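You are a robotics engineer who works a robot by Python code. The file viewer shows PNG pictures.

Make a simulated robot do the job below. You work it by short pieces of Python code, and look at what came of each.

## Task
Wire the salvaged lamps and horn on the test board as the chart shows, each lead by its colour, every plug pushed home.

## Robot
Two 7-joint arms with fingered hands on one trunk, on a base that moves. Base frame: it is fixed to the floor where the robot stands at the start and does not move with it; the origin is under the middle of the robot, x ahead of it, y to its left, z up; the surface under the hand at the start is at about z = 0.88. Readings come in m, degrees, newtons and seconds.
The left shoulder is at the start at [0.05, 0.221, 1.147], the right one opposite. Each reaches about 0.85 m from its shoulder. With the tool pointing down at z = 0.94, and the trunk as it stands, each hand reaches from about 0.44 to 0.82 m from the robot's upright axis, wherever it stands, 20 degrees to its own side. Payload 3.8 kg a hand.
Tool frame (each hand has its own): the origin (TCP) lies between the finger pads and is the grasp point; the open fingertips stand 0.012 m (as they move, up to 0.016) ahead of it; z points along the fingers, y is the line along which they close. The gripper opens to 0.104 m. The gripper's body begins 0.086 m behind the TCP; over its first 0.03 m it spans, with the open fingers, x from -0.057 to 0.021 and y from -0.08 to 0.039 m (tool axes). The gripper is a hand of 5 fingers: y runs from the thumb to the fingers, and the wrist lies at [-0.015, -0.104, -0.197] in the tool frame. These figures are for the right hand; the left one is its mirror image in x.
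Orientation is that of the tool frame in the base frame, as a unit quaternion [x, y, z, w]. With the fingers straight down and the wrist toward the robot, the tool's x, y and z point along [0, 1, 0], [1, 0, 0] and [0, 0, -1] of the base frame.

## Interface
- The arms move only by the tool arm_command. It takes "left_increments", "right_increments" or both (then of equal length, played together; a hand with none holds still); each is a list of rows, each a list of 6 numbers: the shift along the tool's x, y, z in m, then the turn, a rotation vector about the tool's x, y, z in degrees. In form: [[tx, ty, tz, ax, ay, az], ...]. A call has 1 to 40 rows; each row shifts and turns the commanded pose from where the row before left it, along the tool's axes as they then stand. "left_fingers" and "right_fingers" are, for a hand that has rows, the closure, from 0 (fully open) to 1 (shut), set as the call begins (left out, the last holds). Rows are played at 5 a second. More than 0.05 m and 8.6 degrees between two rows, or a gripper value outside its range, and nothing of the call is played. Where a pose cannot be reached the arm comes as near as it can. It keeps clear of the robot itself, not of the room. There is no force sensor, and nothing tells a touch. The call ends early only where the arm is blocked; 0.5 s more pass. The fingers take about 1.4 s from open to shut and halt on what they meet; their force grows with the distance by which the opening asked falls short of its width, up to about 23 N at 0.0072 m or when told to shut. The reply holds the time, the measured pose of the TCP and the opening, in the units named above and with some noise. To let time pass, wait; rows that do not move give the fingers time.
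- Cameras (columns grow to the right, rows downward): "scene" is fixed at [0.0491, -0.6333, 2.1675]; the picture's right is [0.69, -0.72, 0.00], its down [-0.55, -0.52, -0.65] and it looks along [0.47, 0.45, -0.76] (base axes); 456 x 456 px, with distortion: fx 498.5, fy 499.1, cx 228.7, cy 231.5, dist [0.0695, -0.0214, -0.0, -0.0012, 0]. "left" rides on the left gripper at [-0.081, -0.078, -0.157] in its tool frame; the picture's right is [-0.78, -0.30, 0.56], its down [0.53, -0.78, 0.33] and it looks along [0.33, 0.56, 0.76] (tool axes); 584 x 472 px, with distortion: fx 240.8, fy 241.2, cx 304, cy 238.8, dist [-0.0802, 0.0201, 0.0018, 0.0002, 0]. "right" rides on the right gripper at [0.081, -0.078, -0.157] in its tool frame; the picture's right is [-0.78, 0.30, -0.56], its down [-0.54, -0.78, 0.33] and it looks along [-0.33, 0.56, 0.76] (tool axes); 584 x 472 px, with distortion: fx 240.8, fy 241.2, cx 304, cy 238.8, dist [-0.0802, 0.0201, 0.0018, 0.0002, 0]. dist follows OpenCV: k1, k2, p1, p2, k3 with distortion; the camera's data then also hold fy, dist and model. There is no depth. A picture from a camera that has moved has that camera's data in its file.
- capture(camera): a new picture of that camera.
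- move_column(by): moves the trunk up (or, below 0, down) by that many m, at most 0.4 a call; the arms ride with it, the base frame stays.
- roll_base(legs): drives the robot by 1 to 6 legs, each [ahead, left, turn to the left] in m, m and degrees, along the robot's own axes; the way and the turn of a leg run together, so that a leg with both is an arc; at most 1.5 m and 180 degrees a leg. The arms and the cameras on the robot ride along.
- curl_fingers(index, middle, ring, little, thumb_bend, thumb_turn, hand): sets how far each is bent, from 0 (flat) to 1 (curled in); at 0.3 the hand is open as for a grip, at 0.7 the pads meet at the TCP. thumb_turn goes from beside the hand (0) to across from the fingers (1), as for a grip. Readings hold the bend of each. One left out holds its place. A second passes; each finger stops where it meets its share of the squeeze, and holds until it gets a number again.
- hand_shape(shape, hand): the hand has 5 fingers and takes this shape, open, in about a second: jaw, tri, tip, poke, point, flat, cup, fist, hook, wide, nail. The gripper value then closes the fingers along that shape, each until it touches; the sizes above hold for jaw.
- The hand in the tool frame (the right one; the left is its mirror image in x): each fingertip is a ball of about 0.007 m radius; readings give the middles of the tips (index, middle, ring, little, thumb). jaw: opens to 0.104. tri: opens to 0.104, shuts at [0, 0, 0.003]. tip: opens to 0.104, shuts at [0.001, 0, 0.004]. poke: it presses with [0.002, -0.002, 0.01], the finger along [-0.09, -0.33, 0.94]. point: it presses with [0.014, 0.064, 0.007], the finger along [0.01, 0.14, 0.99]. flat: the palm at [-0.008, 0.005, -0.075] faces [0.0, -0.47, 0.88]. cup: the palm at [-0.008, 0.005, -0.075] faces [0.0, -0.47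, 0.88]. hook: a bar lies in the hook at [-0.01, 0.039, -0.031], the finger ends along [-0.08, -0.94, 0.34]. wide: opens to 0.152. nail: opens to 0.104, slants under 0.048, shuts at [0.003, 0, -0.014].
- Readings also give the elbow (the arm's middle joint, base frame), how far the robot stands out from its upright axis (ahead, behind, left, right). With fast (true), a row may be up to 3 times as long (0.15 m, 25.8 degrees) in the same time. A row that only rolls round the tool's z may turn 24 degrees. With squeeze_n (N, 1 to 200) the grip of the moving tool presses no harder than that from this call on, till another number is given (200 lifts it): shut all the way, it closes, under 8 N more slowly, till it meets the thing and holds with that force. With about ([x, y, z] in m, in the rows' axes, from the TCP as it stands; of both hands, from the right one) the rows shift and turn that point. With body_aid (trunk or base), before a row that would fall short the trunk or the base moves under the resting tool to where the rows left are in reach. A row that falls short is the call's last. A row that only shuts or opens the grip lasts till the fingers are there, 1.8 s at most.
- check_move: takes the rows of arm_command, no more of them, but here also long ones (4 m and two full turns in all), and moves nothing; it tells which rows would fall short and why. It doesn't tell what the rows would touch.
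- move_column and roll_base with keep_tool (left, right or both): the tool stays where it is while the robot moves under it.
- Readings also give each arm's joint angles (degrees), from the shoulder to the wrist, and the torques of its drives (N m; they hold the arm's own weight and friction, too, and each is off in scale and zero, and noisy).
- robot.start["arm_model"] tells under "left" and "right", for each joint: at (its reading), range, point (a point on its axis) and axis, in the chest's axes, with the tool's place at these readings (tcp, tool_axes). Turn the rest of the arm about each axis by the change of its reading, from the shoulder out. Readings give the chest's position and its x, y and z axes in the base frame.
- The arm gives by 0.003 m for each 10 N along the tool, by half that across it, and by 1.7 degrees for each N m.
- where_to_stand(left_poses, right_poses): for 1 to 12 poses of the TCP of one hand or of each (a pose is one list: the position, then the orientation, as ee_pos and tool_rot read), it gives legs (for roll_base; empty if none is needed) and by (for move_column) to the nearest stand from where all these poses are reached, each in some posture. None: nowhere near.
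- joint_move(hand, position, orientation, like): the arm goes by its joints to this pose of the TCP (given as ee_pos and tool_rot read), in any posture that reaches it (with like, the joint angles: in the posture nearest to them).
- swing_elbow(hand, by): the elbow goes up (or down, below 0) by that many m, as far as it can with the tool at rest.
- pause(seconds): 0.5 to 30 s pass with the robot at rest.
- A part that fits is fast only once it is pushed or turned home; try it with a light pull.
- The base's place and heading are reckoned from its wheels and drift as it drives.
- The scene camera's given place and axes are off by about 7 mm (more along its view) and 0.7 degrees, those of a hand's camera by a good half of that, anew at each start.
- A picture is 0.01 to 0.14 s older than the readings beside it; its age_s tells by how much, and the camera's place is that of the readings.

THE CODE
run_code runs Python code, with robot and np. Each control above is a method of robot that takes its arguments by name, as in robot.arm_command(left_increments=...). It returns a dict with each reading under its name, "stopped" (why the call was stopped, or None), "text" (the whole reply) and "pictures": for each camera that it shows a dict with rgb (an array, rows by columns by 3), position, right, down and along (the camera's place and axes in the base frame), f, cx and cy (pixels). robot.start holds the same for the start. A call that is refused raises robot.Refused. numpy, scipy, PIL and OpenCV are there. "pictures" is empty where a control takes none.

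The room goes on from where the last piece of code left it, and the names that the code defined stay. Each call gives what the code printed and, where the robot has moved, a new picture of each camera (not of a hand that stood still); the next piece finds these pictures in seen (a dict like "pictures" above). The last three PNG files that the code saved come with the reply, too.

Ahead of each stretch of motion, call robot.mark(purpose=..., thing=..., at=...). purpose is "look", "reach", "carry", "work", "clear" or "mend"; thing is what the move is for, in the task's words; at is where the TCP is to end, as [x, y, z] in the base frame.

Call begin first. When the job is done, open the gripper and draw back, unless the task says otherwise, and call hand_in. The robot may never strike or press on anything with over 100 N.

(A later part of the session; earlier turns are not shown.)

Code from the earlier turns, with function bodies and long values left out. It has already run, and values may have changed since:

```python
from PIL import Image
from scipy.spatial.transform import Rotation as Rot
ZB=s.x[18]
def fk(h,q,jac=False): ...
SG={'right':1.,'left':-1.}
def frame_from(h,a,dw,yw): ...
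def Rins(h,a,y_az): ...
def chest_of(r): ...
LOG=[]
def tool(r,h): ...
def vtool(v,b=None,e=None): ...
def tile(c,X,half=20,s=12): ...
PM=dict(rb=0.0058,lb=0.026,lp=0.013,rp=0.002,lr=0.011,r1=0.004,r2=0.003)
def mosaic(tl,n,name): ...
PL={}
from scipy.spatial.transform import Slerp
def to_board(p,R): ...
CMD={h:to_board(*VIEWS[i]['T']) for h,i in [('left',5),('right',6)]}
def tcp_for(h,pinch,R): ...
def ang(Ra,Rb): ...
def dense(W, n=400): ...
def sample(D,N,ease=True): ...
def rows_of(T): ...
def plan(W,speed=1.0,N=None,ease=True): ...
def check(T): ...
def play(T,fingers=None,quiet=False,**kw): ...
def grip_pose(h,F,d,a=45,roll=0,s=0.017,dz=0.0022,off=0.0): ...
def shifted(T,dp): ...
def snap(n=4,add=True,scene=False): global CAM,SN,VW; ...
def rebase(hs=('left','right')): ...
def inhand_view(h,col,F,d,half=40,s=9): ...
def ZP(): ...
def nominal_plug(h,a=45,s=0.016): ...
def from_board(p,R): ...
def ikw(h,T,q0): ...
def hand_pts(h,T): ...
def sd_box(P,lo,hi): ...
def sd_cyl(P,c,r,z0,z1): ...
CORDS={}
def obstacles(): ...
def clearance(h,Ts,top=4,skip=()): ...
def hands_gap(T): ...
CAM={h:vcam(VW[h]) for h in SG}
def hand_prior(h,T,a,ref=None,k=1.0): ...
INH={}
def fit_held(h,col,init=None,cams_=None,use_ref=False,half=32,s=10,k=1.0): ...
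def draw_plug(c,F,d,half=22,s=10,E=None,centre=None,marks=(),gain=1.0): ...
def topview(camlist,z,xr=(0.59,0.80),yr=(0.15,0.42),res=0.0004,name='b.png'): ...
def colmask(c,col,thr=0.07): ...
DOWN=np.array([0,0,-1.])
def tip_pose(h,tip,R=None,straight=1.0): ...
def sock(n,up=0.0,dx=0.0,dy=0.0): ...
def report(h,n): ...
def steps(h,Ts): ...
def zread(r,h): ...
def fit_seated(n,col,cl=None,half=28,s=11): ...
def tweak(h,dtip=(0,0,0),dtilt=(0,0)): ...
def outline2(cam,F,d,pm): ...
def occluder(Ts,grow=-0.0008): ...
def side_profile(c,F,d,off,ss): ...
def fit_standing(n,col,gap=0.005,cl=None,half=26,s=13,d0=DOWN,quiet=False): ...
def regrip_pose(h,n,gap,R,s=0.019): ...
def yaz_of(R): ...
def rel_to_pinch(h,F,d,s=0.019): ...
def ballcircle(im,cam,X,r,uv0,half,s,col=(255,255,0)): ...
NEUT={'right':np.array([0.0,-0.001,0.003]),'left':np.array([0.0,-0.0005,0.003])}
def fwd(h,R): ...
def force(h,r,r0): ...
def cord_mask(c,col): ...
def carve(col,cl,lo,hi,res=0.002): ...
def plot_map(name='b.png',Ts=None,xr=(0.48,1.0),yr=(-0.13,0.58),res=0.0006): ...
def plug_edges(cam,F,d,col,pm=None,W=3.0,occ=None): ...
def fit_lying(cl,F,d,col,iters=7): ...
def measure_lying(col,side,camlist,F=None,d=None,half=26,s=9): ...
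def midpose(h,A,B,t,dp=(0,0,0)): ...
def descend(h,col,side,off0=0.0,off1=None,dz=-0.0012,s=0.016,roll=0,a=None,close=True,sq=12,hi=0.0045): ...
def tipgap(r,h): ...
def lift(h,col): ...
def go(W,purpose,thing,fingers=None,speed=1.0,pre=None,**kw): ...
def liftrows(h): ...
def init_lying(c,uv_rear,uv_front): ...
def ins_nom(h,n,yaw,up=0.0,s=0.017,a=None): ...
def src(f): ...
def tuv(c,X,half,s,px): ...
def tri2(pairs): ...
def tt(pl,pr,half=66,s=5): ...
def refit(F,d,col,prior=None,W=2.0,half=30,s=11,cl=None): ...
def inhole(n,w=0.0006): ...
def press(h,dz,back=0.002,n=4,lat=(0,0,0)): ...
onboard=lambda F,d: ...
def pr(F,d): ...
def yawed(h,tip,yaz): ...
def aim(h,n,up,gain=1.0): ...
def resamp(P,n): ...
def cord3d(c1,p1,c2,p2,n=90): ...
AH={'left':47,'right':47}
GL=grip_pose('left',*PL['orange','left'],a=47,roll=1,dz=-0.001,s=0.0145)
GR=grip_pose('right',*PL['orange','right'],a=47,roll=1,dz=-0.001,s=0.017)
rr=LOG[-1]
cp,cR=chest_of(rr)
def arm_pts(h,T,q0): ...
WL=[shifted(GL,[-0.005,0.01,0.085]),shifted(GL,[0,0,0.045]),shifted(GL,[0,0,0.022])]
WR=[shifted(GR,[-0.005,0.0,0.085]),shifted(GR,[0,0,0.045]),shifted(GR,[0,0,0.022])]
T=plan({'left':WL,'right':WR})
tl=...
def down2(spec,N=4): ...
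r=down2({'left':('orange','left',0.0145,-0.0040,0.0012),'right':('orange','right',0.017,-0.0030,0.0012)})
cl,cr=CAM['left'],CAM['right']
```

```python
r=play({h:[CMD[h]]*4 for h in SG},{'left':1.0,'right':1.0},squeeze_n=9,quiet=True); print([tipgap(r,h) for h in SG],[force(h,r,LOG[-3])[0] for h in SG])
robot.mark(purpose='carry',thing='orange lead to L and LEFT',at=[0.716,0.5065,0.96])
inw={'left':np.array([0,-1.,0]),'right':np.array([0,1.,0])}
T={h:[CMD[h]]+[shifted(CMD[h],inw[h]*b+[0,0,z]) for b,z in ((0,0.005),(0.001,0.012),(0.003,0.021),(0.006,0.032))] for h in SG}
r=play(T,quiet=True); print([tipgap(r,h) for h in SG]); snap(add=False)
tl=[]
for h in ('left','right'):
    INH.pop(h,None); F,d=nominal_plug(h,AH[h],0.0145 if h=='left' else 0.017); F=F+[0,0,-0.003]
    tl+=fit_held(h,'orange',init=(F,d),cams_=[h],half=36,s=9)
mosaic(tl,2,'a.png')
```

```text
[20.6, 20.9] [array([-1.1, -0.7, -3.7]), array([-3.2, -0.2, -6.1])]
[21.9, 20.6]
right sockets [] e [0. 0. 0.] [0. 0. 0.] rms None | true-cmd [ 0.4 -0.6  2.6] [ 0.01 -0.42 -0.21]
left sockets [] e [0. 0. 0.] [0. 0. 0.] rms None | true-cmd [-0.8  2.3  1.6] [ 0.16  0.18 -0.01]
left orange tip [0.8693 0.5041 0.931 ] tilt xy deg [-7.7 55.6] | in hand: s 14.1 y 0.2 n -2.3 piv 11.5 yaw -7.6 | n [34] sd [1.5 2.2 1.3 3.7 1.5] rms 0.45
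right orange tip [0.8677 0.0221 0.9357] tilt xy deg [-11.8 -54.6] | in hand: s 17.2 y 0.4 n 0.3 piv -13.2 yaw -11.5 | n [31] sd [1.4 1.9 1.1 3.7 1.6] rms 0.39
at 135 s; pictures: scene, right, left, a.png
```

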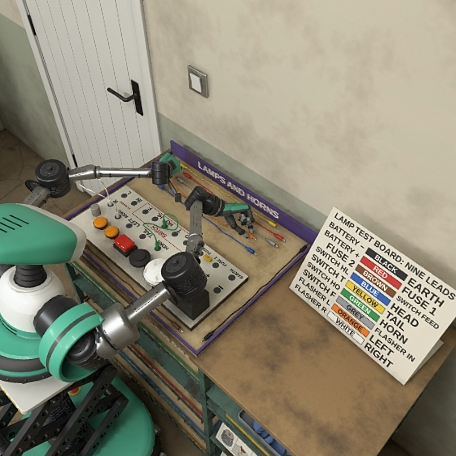

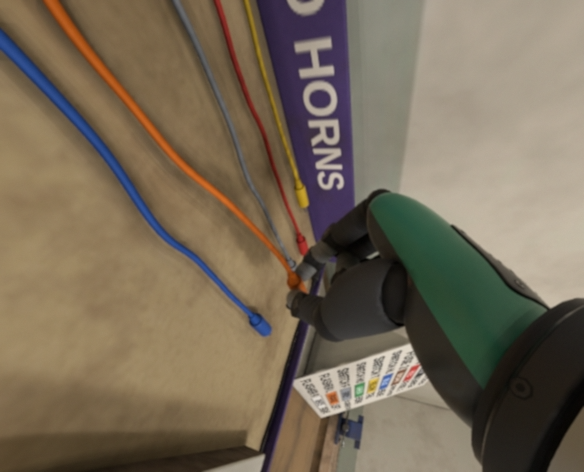

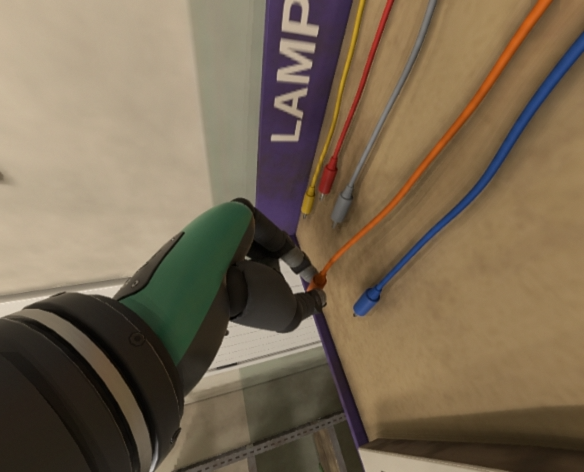

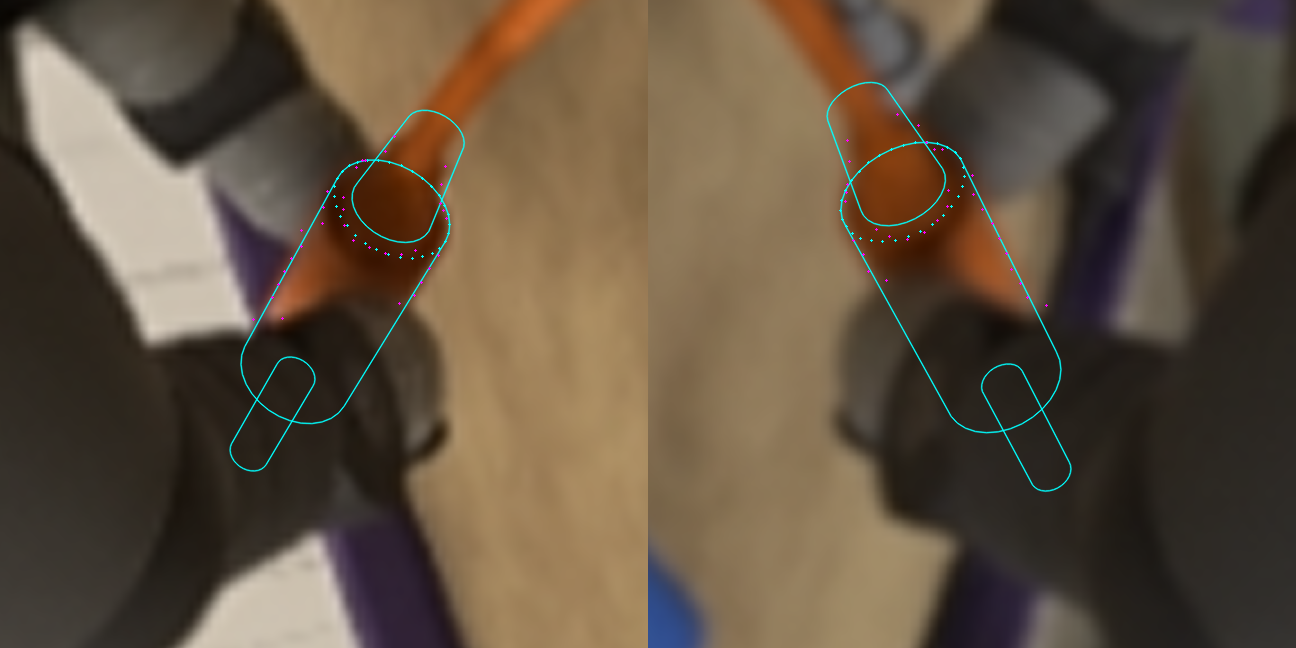

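```python
def Rth(h,th,yaw,a=None):
    a=AH[h] if a is None else a; az=np.radians(yaw*SG[h]); y=np.array([np.cos(az),np.sin(az),0]); out=np.cross(y,[0,0,1.])*SG[h]
    t=np.radians(th); return frame_from(h,a,out*np.cos(t)+DOWN*np.sin(t),y)
print(ang(Rth('left',0,0),CMD['left'][1]),ang(Rth('right',0,0),CMD['right'][1]),ang(Rth('left',90,30),Rins('left',47,-30)))
def hover(h,n,yaw,s,up=0.009,a=None):
    R=Rth(h,90,yaw,a); return tcp_for(h,sock(n,up+PM['lp']+s)-fwd(h,R)*0.003,R)
def timed(W,Ns):
    # waypoints reached at the same moments by all hands, smooth in between
    from scipy.interpolate import PchipInterpolator
    from scipy.spatial.transform import RotationSpline
    t=np.r_[0,np.cumsum(Ns)]; out={}
    for h,w in W.items():
        w=[CMD[h]]+list(w); P=np.array([x[0] for x in w]); tt_=np.r_[-1,t,t[-1]+1]
        f=PchipInterpolator(tt_,np.vstack([P[0],P,P[-1]])); sl=Slerp(t,Rot.from_matrix([x[1] for x in w]))
        out[h]=[(f(i),sl(i).as_matrix()) for i in range(t[-1]+1)]
    return out
def vet(T):
    for h in T:
        rw=np.array(rows_of(T[h])); print(h,'max step',np.linalg.norm(rw[:,:3],axis=1).max().round(3),np.linalg.norm(rw[:,3:],axis=1).max().round(1),clearance(h,T[h][2:],4))
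    TT={h:T.get(h,[CMD[h]]*len(next(iter(T.values())))) for h in SG}; print('hands',hands_gap(TT))
    r=robot.check_move(**{h+'_increments':rows_of(t) for h,t in T.items()}); ok='every row is in reach' in r['text']; print('in reach' if ok else r['text']); return ok
INH.clear()
HL_=hover('left','L',30,0.016); HR_=hover('right','LEFT',8,0.018)
W={'left':[tcp_for('left',[0.864,0.462,0.975],Rth('left',33,2)),tcp_for('left',[0.822,0.475,1.02],Rth('left',66,10)),tcp_for('left',[0.742,0.505,1.015],Rth('left',88,26)),HL_],
   'right':[tcp_for('right',[0.858,0.095,0.975],Rth('right',33,0)),tcp_for('right',[0.80,0.215,1.03],Rth('right',66,3)),tcp_for('right',[0.675,0.365,1.035],Rth('right',88,7)),HR_]}
T=timed(W,[5,5,6,5]); ok=vet(T)
print([round(float(np.linalg.norm(a[0]-b[0])),3) for a,b in zip(T['left'],T['right'])])
print(clearance('right',shifted(HR_,[0,0,-0.023]),4),clearance('left',shifted(HL_,[0,0,-0.023]),4))
```

```text
1.0058967955732196 1.0231702262618627 2.248991783197472e-15
left max step 0.019 6.8 [(32, 'board', 'index', 19), (40, 'tray', 'index', 0), (42, 'cord white', 'thumb', 17), (43, 'plug R', 'thumb', 19)]
right max step 0.04 6.6 [(-14, 'cord green', 'palm', 19), (29, 'tail', 'thumb', 19), (30, 'indL', 'thumb', 19), (33, 'board', 'little', 19)]
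hands (0.031, 0, 'camera', 'camera')
in reach
[0.416, 0.413, 0.404, 0.392, 0.378, 0.365, 0.35, 0.331, 0.308, 0.286, 0.265, 0.243, 0.22, 0.198, 0.179, 0.167, 0.162, 0.161, 0.16, 0.159, 0.159, 0.159]
[(-14, 'cord green', 'palm'), (10, 'board', 'little'), (16, 'tail', 'thumb'), (21, 'plug HORN', 'palm')] [(9, 'board', 'index'), (29, 'tray', 'little'), (41, 'plug R', 'thumb'), (46, 'cord white', 'thumb')]
at 135 s; pictures: scene
```

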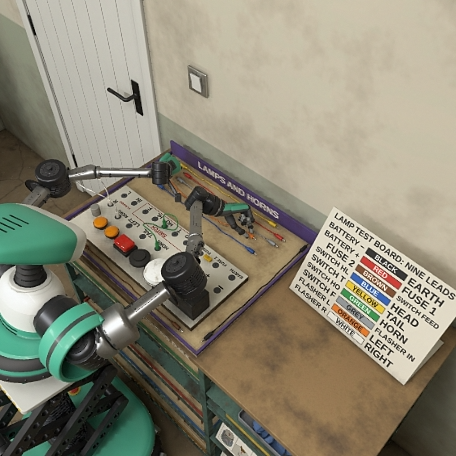

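```python
for yaw in (-10,0,10,20,25,30,35,40,50,60):
    H=hover('right','LEFT',yaw,0.018); print(yaw,clearance('right',H,1),clearance('right',shifted(H,[0,0,-0.023]),4),hands_gap({'left':[HL_],'right':[H]})[0])
plot_map('b.png',xr=(0.55,0.80),yr=(0.1,0.58),res=0.0005)
```

```text
-10 [(-12, 'cord green', 'palm')] [(-12, 'cord green', 'palm'), (9, 'tail', 'thumb'), (10, 'board', 'little'), (15, 'indL', 'thumb')] 0.137
0 [(-14, 'cord green', 'palm')] [(-15, 'cord green', 'palm'), (10, 'board', 'little'), (12, 'tail', 'thumb'), (20, 'indL', 'thumb')] 0.135
10 [(-11, 'cord green', 'palm')] [(-13, 'cord green', 'palm'), (10, 'board', 'little'), (17, 'tail', 'thumb'), (20, 'plug HORN', 'palm')] 0.132
20 [(-5, 'cord green', 'little')] [(-10, 'cord green', 'palm'), (10, 'board', 'little'), (10, 'plug HO', 'palm'), (21, 'plug HORN', 'palm')] 0.128
25 [(-3, 'cord green', 'little')] [(-13, 'cord green', 'wrist'), (6, 'plug HO', 'palm'), (10, 'board', 'little'), (24, 'plug HORN', 'palm')] 0.126
30 [(1, 'cord green', 'little')] [(-11, 'cord green', 'wrist'), (6, 'plug HO', 'palm'), (10, 'board', 'little'), (29, 'tail', 'thumb')] 0.124
35 [(-2, 'cord green', 'palm')] [(-10, 'cord green', 'wrist'), (5, 'plug HO', 'palm'), (10, 'board', 'little'), (31, 'tray', 'little')] 0.122
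40 [(-4, 'cord green', 'palm')] [(-15, 'cord green', 'wrist'), (6, 'plug HO', 'palm'), (10, 'board', 'little'), (31, 'tray', 'little')] 0.12
50 [(-2, 'cord green', 'palm')] [(-18, 'cord green', 'wrist'), (9, 'plug HO', 'palm'), (10, 'board', 'little'), (31, 'tray', 'little')] 0.114
60 [(6, 'cord green', 'wrist')] [(-13, 'cord green', 'wrist'), (10, 'board', 'little'), (16, 'plug HO', 'palm'), (31, 'tray', 'little')] 0.108
at 135 s; pictures: b.png
```

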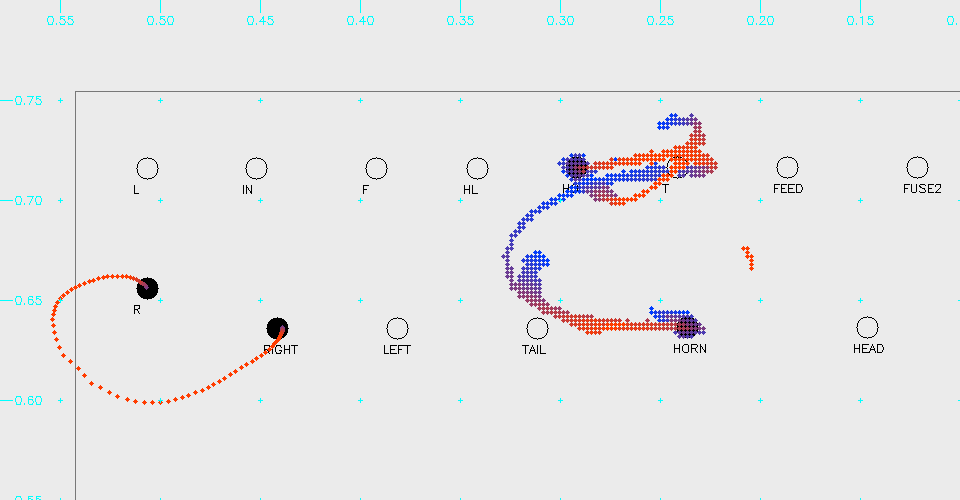

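```python
HR_=hover('right','LEFT',10,0.018); W['right'][-1]=HR_
T=timed(W,[5,5,6,5])
robot.mark(purpose='carry',thing='orange lead to L and LEFT',at=[float(x) for x in from_board(*HL_)[0]])
r=play(T); print([tipgap(r,h) for h in SG]); snap(scene=True)
tl=[]
for h,n,s in [('left','L',0.016),('right','LEFT',0.018)]:
    F,d=nominal_plug(h,AH[h],s); F=F+fwd(h,vtool(VW[h])[1])*0.003
    tl+=fit_held(h,'orange',init=(F,d),half=30,s=11); report(h,n)
mosaic(tl,2,'a.png')
```

```text
t 139.5 stopped None chest [0.2051, 0.2456, 1.0657]
right pos [0.6371 0.3739 0.9574] err mm [-1.8 -1.3  1.4] deg 0.34 open 0.0065 q [110, 36, -90, 120, -123, 43, -72] elbow [0.5, -0.13, 1.08] tips [0.0009, 0.01, 0.0036] [-0.0009, -0.0111, 0.0023]
left pos [0.7216 0.5117 0.9556] err mm [1.  0.5 1.6] deg 0.45 open 0.0027 q [84, 64, -56, 78, 129, -76, -4] elbow [0.38, 0.72, 1.02] tips [-0.0008, 0.01, 0.0053] [0.0003, -0.0105, 0.0032]
[21.2, 20.6]
right sockets ['L', 'IN', 'TAIL'] e [ 0.3  0.5 -0.1] [-0.05 -0.02 -0.04] rms 0.06 | true-cmd [-1.8 -0.   0.8] [ 0.24 -0.11  0.07]
left sockets ['IN', 'F', 'HL', 'FEED', 'FUSE2', 'EARTH', 'LEFT'] e [0.3 0.2 0.7] [ 0.04  0.06 -0.1 ] rms 0.1 | true-cmd [1.3 0.6 1.7] [0.36 0.37 0.11]
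left orange tip [0.7179 0.5069 0.9222] tilt xy deg [0.3 2.4] | in hand: s 16.5 y 1.6 n -3.9 piv 2.1 yaw -0.4 | n [35, 51] sd [0.2 0.2 0.2 0.6 0.6] rms 0.34
    left L tip - hole mm [ 2.4  0.4 10.2] tilt [0.3 2.4]
right orange tip [0.637  0.3806 0.9222] tilt xy deg [3.8 0.3] | in hand: s 17.8 y 0.7 n 2.0 piv -0.6 yaw 3.7 | n [33, 51] sd [0.2 0.4 0.2 0.8 0.4] rms 0.38
    right LEFT tip - hole mm [ 1.1 -0.8 10.2] tilt [3.8 0.3]
at 140 s; pictures: scene, right, left, a.png
```

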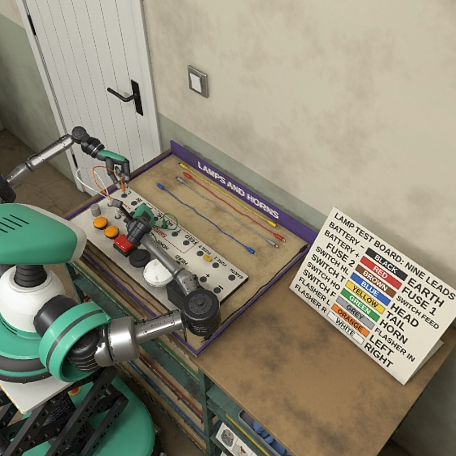

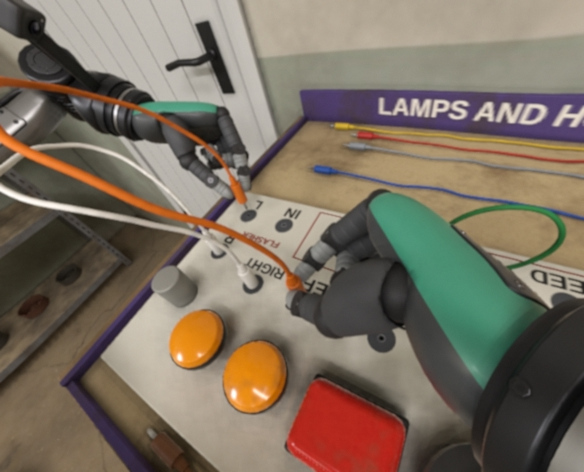

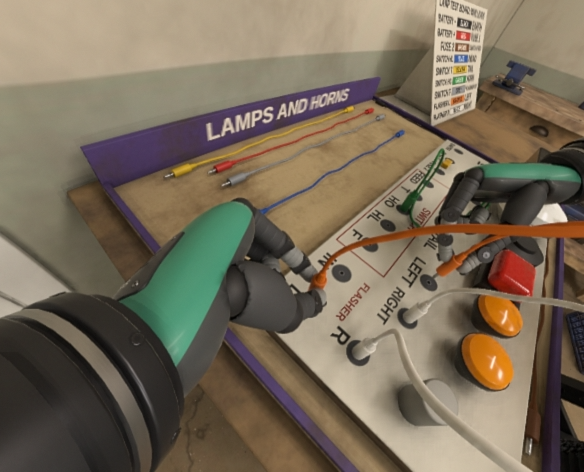

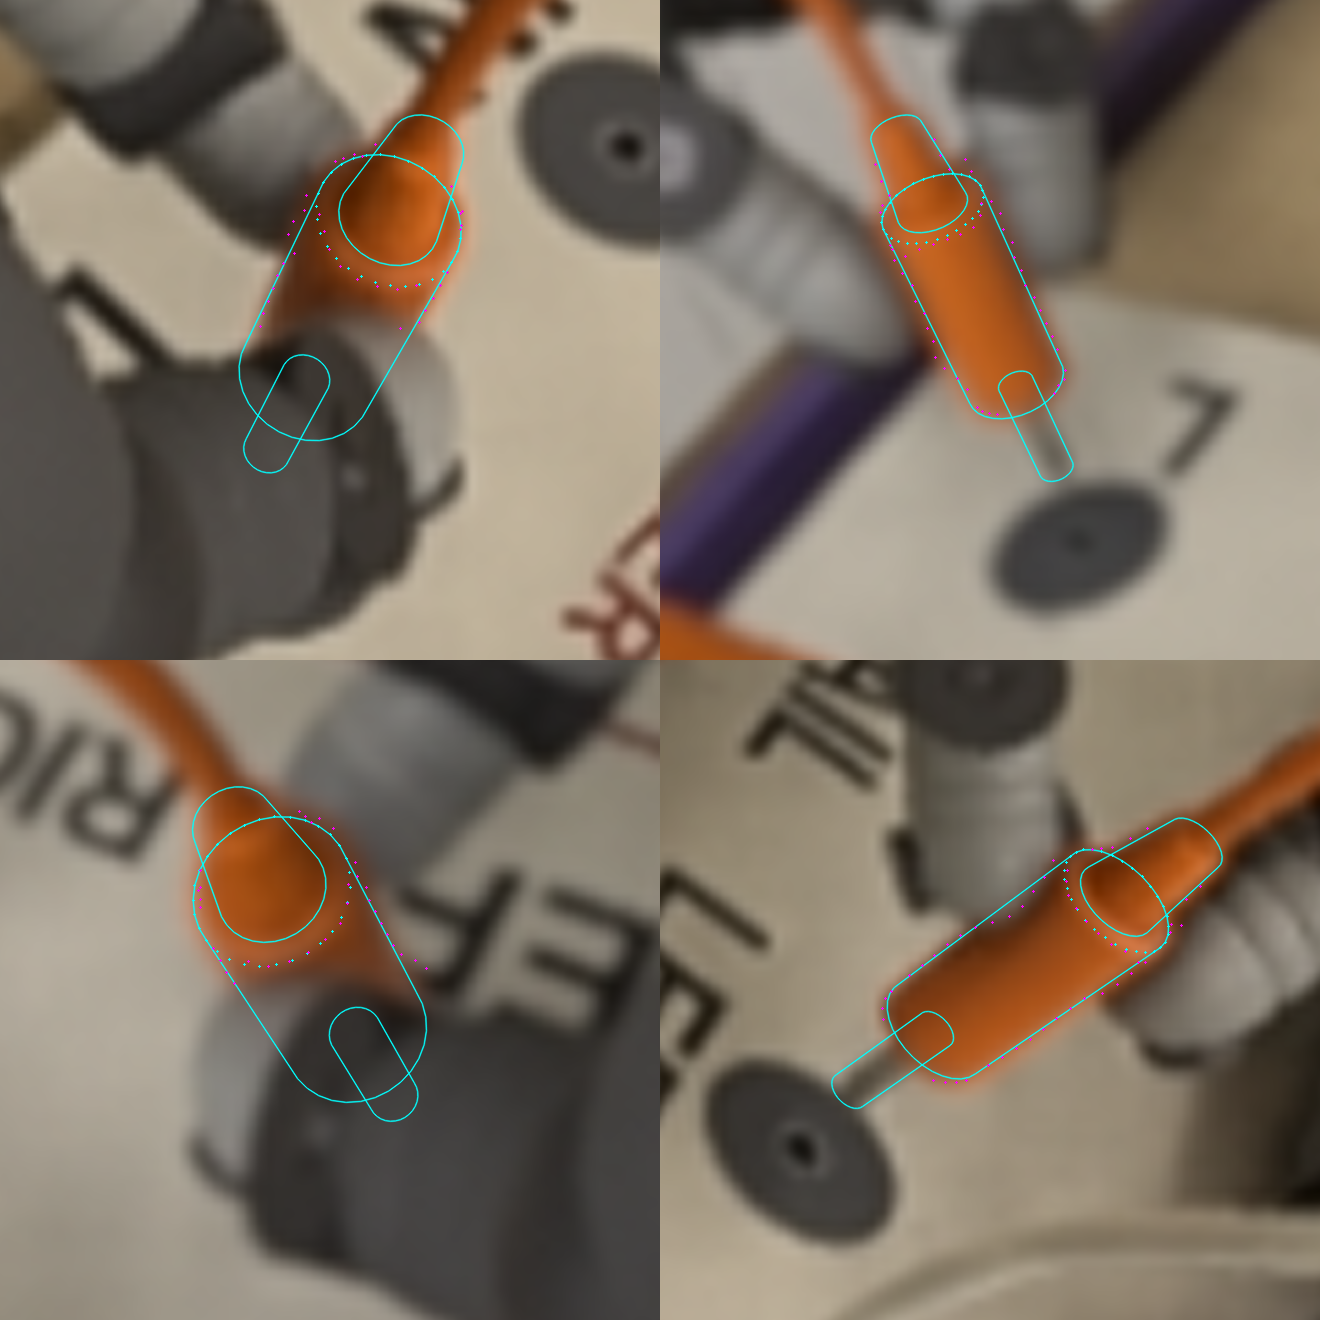

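```python
def look(col,pairs,k=3,add=False):
    snap(add=add); tl=[]; E={}
    for h,n in pairs.items():
        tl+=fit_held(h,col,use_ref=True,k=k,half=30,s=11); E[h]=report(h,n)
    mosaic(tl,2,'a.png'); return E
PAIR={'left':'L','right':'LEFT'}
def to_mouth(pairs,up=0.0012,straight=0.6,N=3):
    W={}
    for h,n in pairs.items():
        p,R=vtool(VW[h]); off=p-CMD[h][0]; G=tip_pose(h,sock(n,up),R=R,straight=straight)
        W[h]=[(G[0]-off*0.7,(G[1]@R.T)@CMD[h][1])]
    return play(plan(W,N=N),quiet=True)
r=to_mouth(PAIR); RF={h:r for h in SG}; E=look('orange',PAIR)
```

```text
right sockets ['L', 'IN'] e [0.9 0.4 0.2] [-0.08 -0.02  0.05] rms 0.05 | true-cmd [-0.8  0.5  1.6] [ 0.13 -0.09  0.19]
left sockets ['IN', 'F', 'HL', 'FUSE2', 'EARTH', 'LEFT'] e [ 1.1 -0.2  0.4] [ 0.1   0.01 -0.05] rms 0.1 | true-cmd [0.  1.9 1.3] [ 0.37 -0.    0.12]
left orange tip [0.7153 0.5078 0.9128] tilt xy deg [1.1 1.2] | in hand: s 17.1 y 1.8 n -4.1 piv 2.6 yaw -0.0 | n [34, 50] sd [0.2 0.2 0.2 0.6 0.6] rms 0.32
    left L tip - hole mm [-0.2  1.3  0.7] tilt [1.1 1.2]
right orange tip [0.6358 0.382  0.9141] tilt xy deg [0.8 0.3] | in hand: s 17.9 y 0.6 n 2.0 piv -0.2 yaw 3.1 | n [34, 51] sd [0.1 0.3 0.2 0.7 0.4] rms 0.38
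    right LEFT tip - hole mm [0.  0.7 2. ] tilt [0.8 0.3]
at 141 s; pictures: scene, right, left, a.png
```

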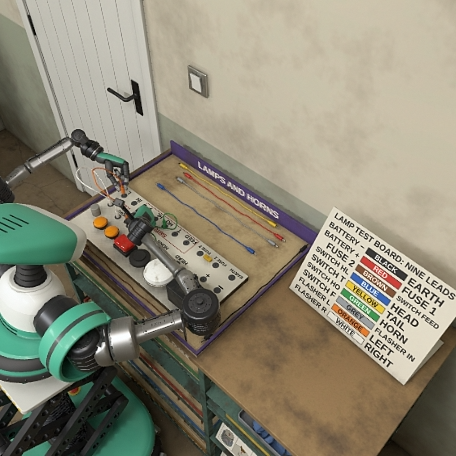

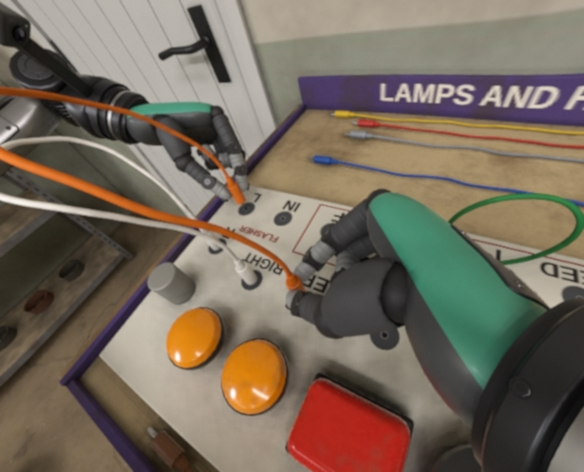

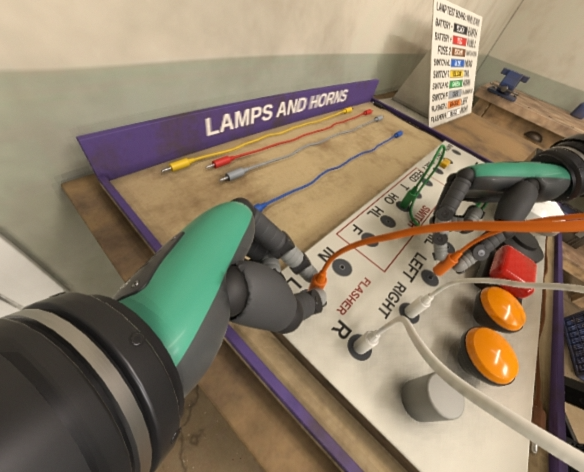

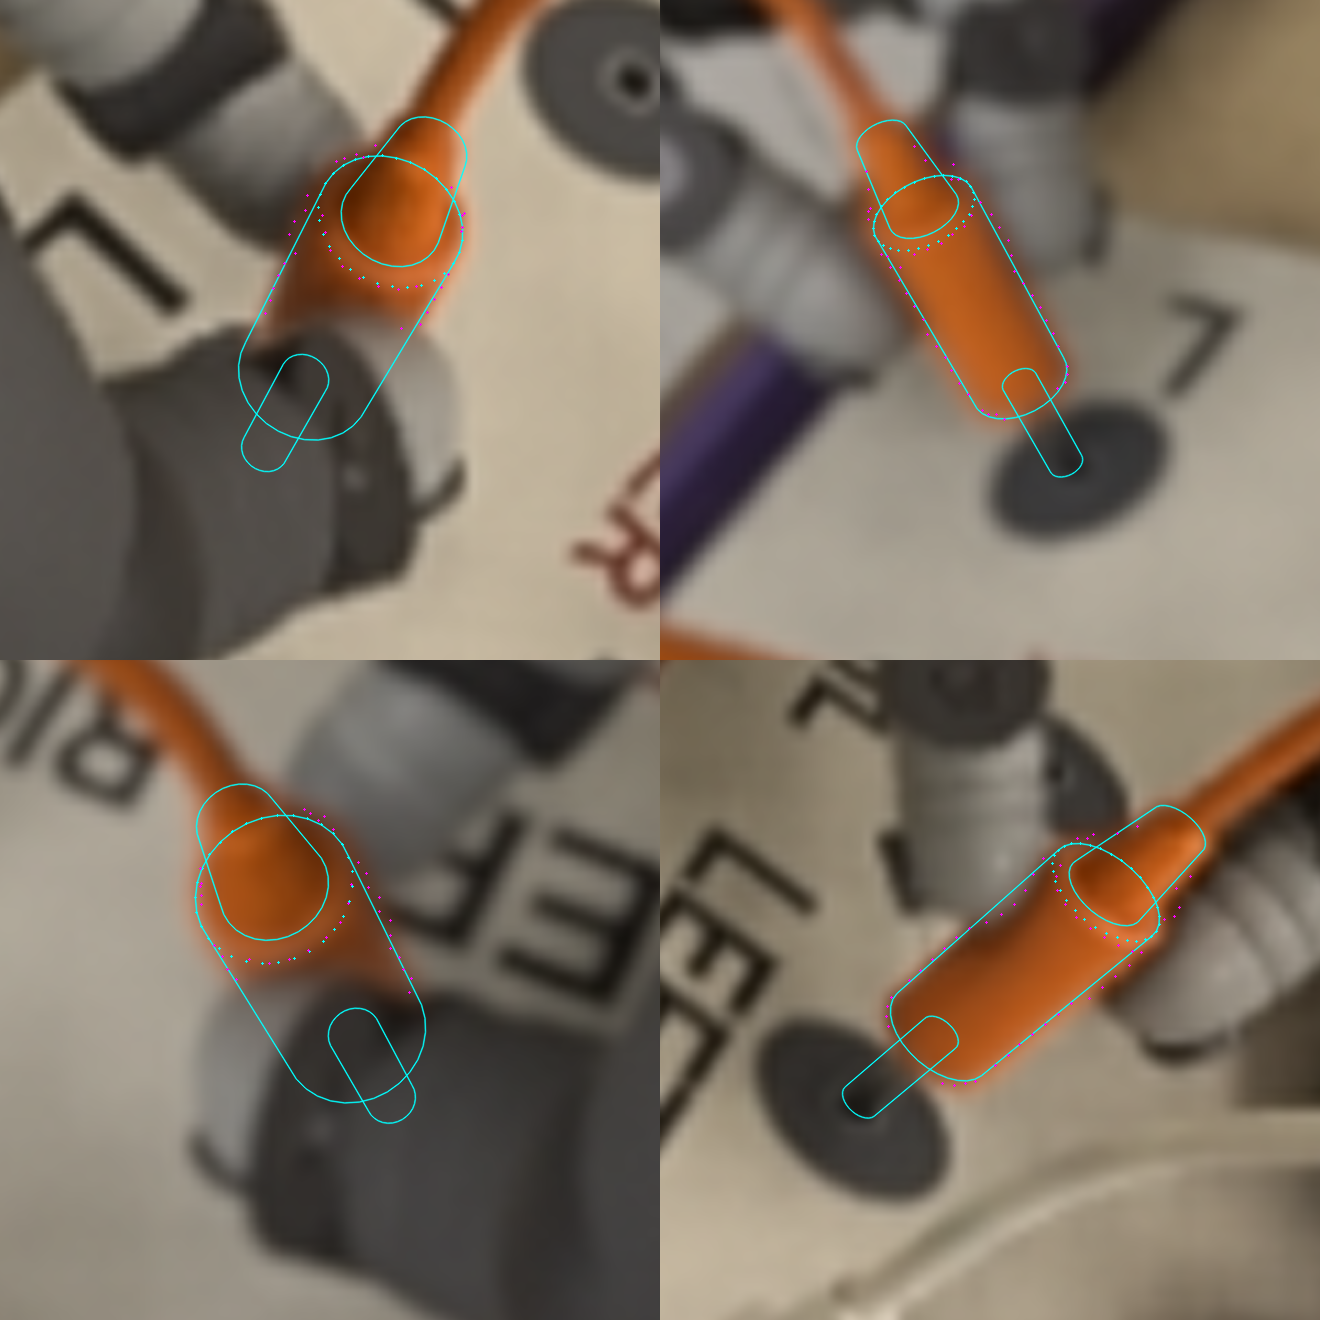

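```python
def start_in(pairs,depth=0.0025,gain=0.85):
    T={}
    for h,n in pairs.items():
        p,R=vtool(VW[h]); Ft,dt=INH[h]; z=(p+R@(Ft+dt*PM['lp']))[2]-ZB
        A=aim(h,n,min(z,0.0009),gain); B=aim(h,n,-depth,gain); T[h]=[CMD[h],A,midpose(h,A,B,0.5),B]
    r=play(T,quiet=True); print({h:(force(h,r,RF[h])[0].tolist(),tipgap(r,h)) for h in pairs}); return r
robot.mark(purpose='work',thing='orange plugs into L and LEFT',at=[float(x) for x in from_board(*aim('left','L',-0.0135))[0]])
r=start_in(PAIR); E=look('orange',PAIR)
```

```text
{'left': ([-0.1, -0.0, -0.6], 20.6), 'right': ([-0.4, -0.5, -0.6], 21.1)}
right sockets ['L', 'IN'] e [ 0.4 -0.2 -0.7] [-0.14  0.02  0.04] rms 0.05 | true-cmd [-0.7  0.   2. ] [ 0.05 -0.09  0.09]
left sockets ['IN', 'F', 'HL', 'HO', 'FUSE2', 'EARTH'] e [ 0.6  0.  -0.2] [-0.   -0.01 -0.12] rms 0.06 | true-cmd [0.5 1.7 0.1] [ 0.3  -0.01  0.1 ]
left orange tip [0.7162 0.5082 0.9097] tilt xy deg [2. 3.] | in hand: s 15.8 y 1.2 n -3.5 piv 4.6 yaw -0.2 | n [34, 50] sd [0.2 0.2 0.2 0.6 0.5] rms 0.26
    left L tip - hole mm [ 0.7  1.8 -2.4] tilt [2. 3.]
right orange tip [0.6362 0.3802 0.9096] tilt xy deg [ 0.8 -1.6] | in hand: s 18.2 y 1.0 n 2.2 piv -2.0 yaw 2.7 | n [34, 51] sd [0.1 0.4 0.2 0.8 0.4] rms 0.32
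    right LEFT tip - hole mm [ 0.3 -1.2 -2.4] tilt [ 0.8 -1.6]
at 142 s; pictures: scene, right, left, a.png
```

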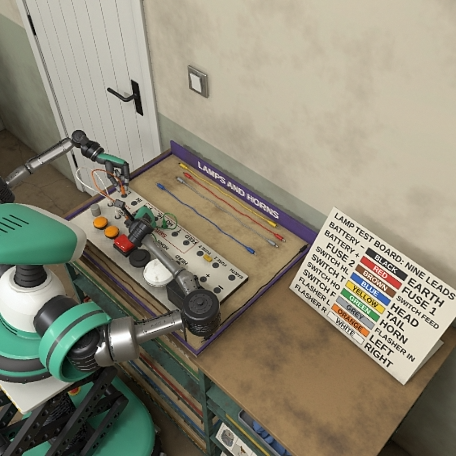

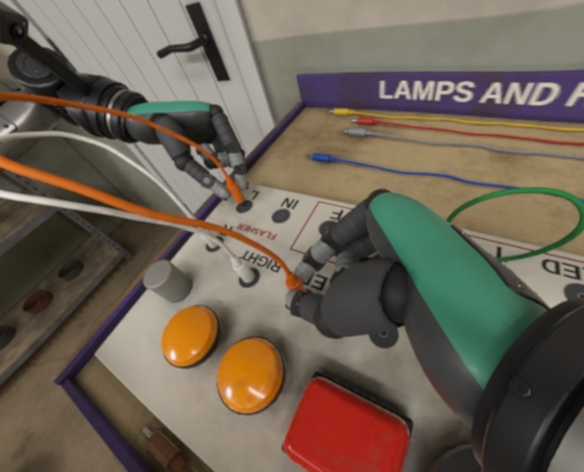

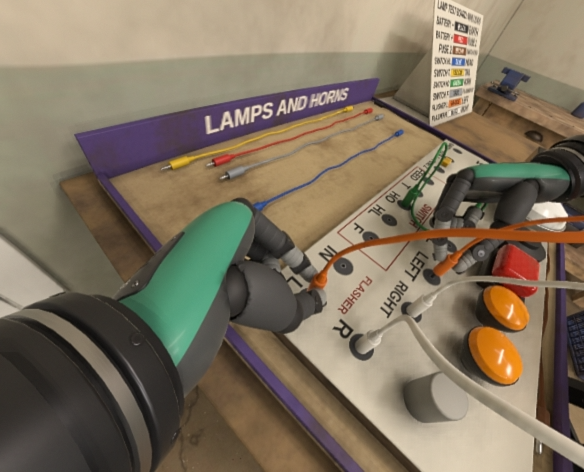

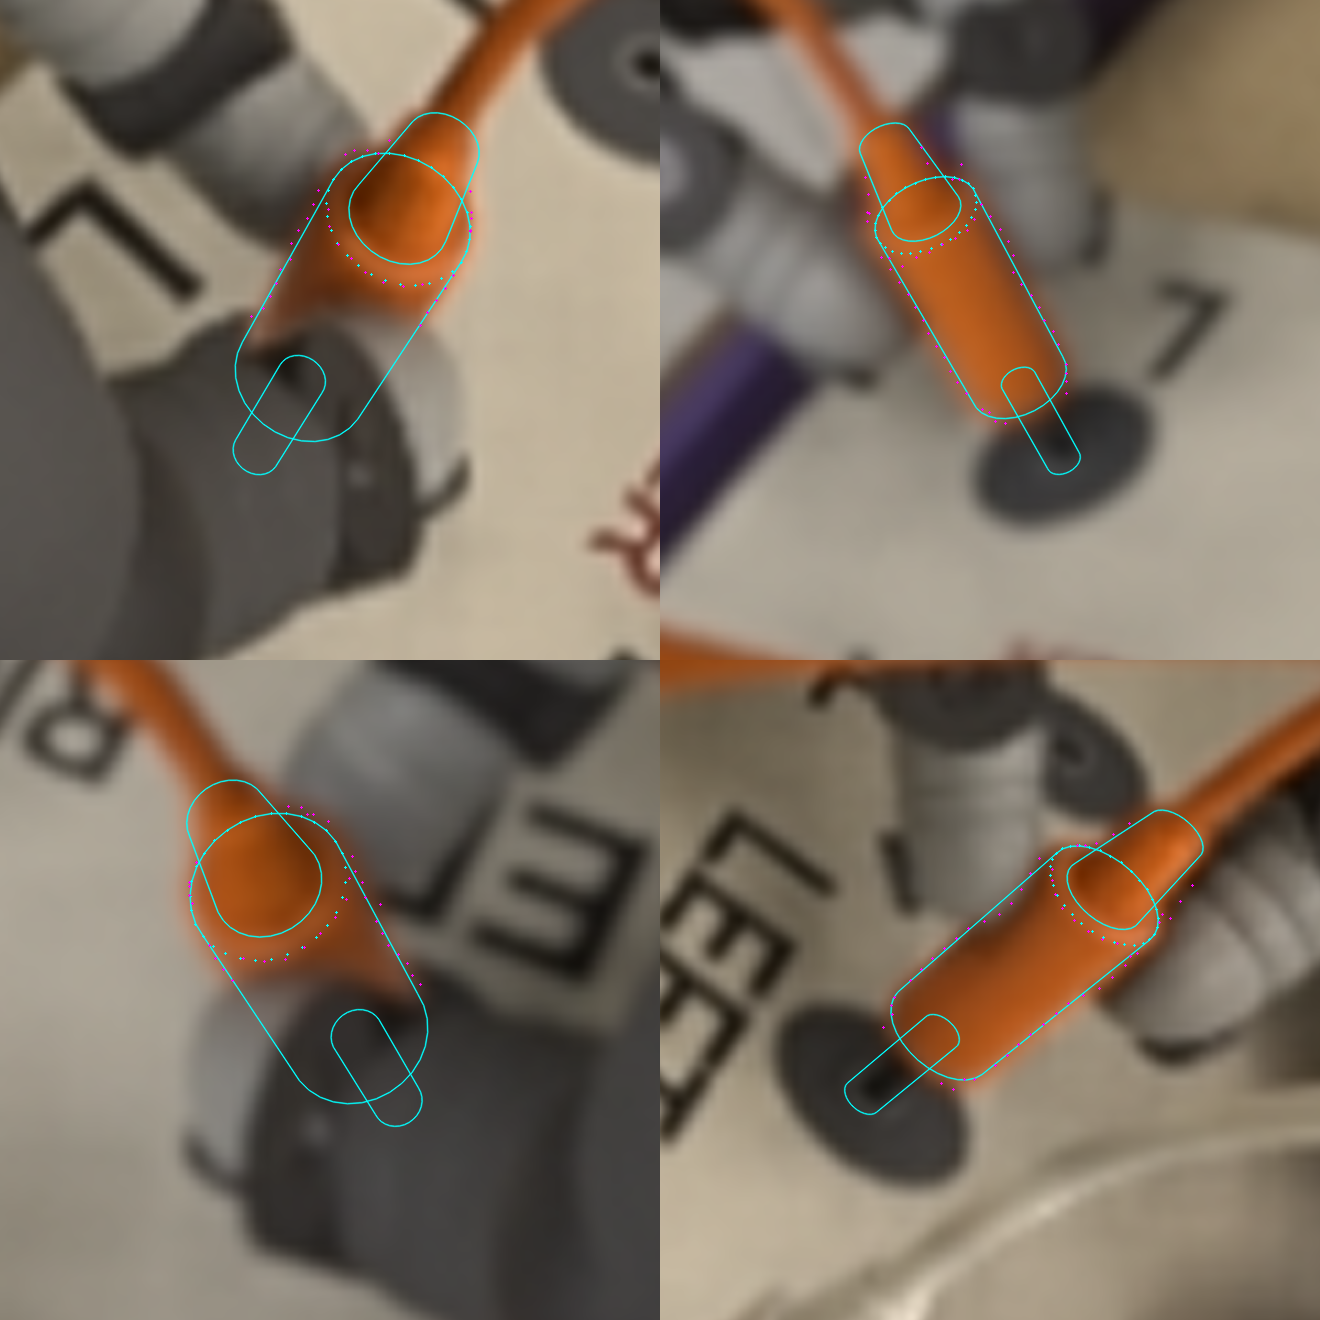

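```python
T={h:[CMD[h]]+press(h,0.0045,back=-0.0008,n=3) for h in SG}
r=play(T,quiet=True); print({h:(force(h,r,RF[h])[0].tolist(),tipgap(r,h)) for h in SG})
snap(add=False); tl=[]; ST={}
for h,n in PAIR.items():
    F,d,t=refit(sock(n,0.007),DOWN,'orange',inhole(n,0.0003)); tl+=t; ST[h]=(F,d); print('   gap',round((F[2]-ZB)*1e3,1)); rel_to_pinch(h,F,d,0.0185)
mosaic(tl,2,'a.png')
```

```text
{'right': ([-0.7, 0.7, -2.8], 20.0), 'left': ([-1.4, 0.8, -2.6], 20.6)}
right sockets ['IN'] e [ 0.3 -0.1  0.1] [ 0.   -0.01 -0.01] rms 0.0 | true-cmd [-0.8 -0.7  2.4] [ 0.14 -0.16  0.07]
left sockets ['IN', 'F', 'HL', 'FUSE2', 'EARTH'] e [-0.  -0.7 -0.6] [ 0.07  0.   -0.09] rms 0.07 | true-cmd [-0.9  1.5  2. ] [ 0.27 -0.1   0.1 ]
orange face [0.7147 0.5063 0.9217] tip [0.7159 0.5072 0.9083] tilt 6.3 az 38 [36, 50] [0.13 0.23 0.16 0.57 0.39] 0.26
   gap 9.6
   plug rel. to pads mm: along -3.0 y -0.1 outward 5.3
orange face [0.636  0.3816 0.9192] tip [0.6362 0.3815 0.9057] tilt 0.8 az -28 [50, 32] [0.12 0.2  0.15 0.48 0.38] 0.32
   gap 7.2
   plug rel. to pads mm: along 0.8 y 0.3 outward 4.2
at 143 s; pictures: scene, right, a.png
```

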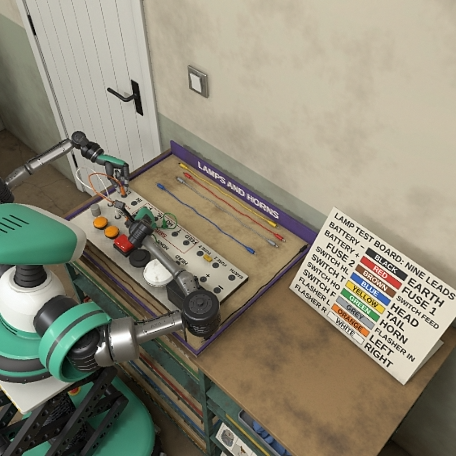

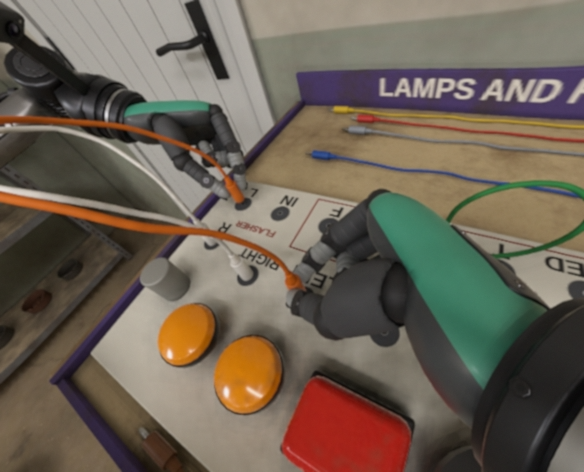

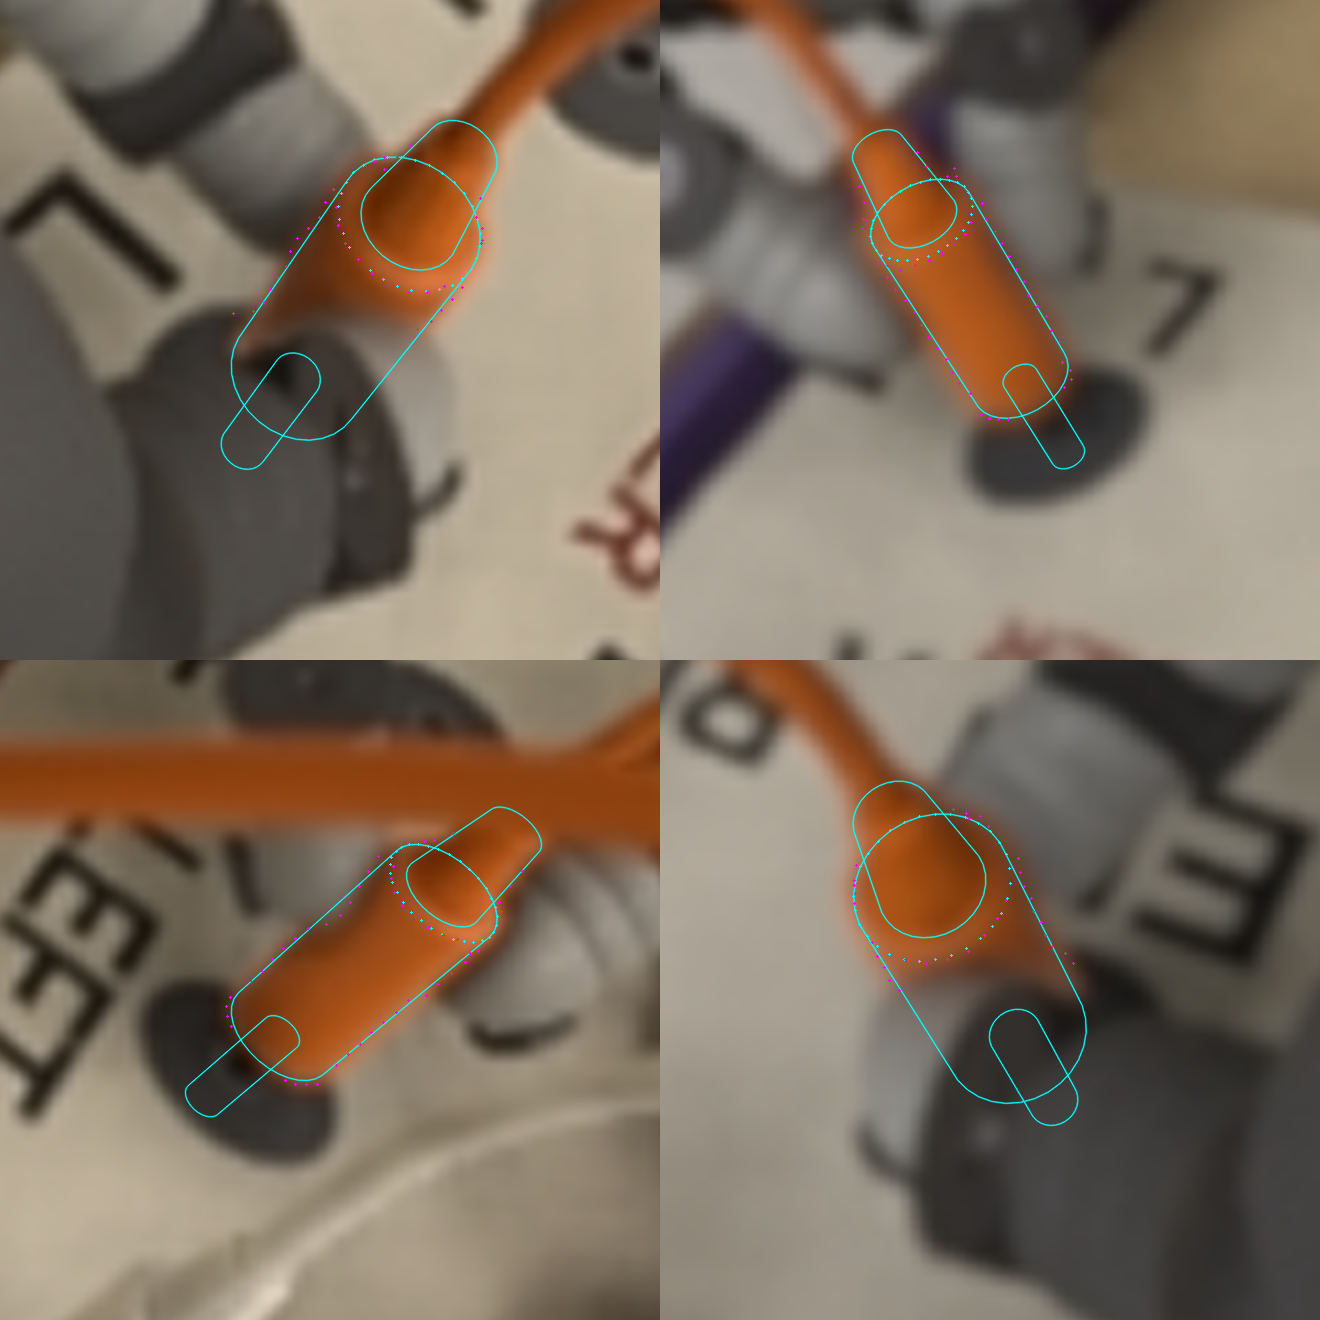

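```python
def recentre(hs,col,pairs,s=0.0185,c=0.86,spring=0.0013):
    T={}
    for h in hs:
        F,d=ST[h]; p,R=vtool(VW[h]); X=F-d*s-(p+R@NEUT[h]); G=shifted(CMD[h],X+[0,0,spring]+fwd(h,R)*0.0003)
        T[h]=[CMD[h],CMD[h],midpose(h,CMD[h],G,0.5),G]
    r=play(T,{h:c for h in hs},quiet=True); snap(add=False); tl=[]
    for h in hs:
        RF[h]=r; n=pairs[h]; F,d,t=refit(*ST[h],col,inhole(n,0.0003)); tl+=t; ST[h]=(F,d); print('   gap',round((F[2]-ZB)*1e3,1),'tips',tipgap(r,h)); rel_to_pinch(h,F,d,s)
    mosaic(tl,2,'a.png'); return r
r=recentre(['left','right'],'orange',PAIR)
```

```text
right sockets ['IN'] e [0.2 0.  0.2] [ 0.   -0.01 -0.01] rms 0.0 | true-cmd [-0.9 -0.3  1.9] [ 0.19 -0.1   0.07]
left sockets ['IN', 'F', 'HL', 'FUSE2', 'EARTH', 'TAIL', 'MINUS'] e [-0.5 -0.1  0.8] [-0.01  0.05 -0.06] rms 0.1 | true-cmd [-0.5  1.5  1.3] [ 0.38 -0.03  0.09]
orange face [0.715  0.5073 0.9217] tip [0.7162 0.5071 0.9082] tilt 4.9 az -7 [34, 43] [0.13 0.19 0.2  0.5  0.4 ] 0.28
   gap 9.6 tips 29.9
   plug rel. to pads mm: along 0.6 y -1.2 outward -2.2
orange face [0.6354 0.3814 0.9198] tip [0.636  0.3809 0.9063] tilt 3.4 az -38 [42, 37] [0.16 0.23 0.2  0.48 0.41] 0.45
   gap 7.7 tips 29.9
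   plug rel. to pads mm: along 0.3 y -1.1 outward 0.0
at 145 s; pictures: scene, right, left, a.png
```

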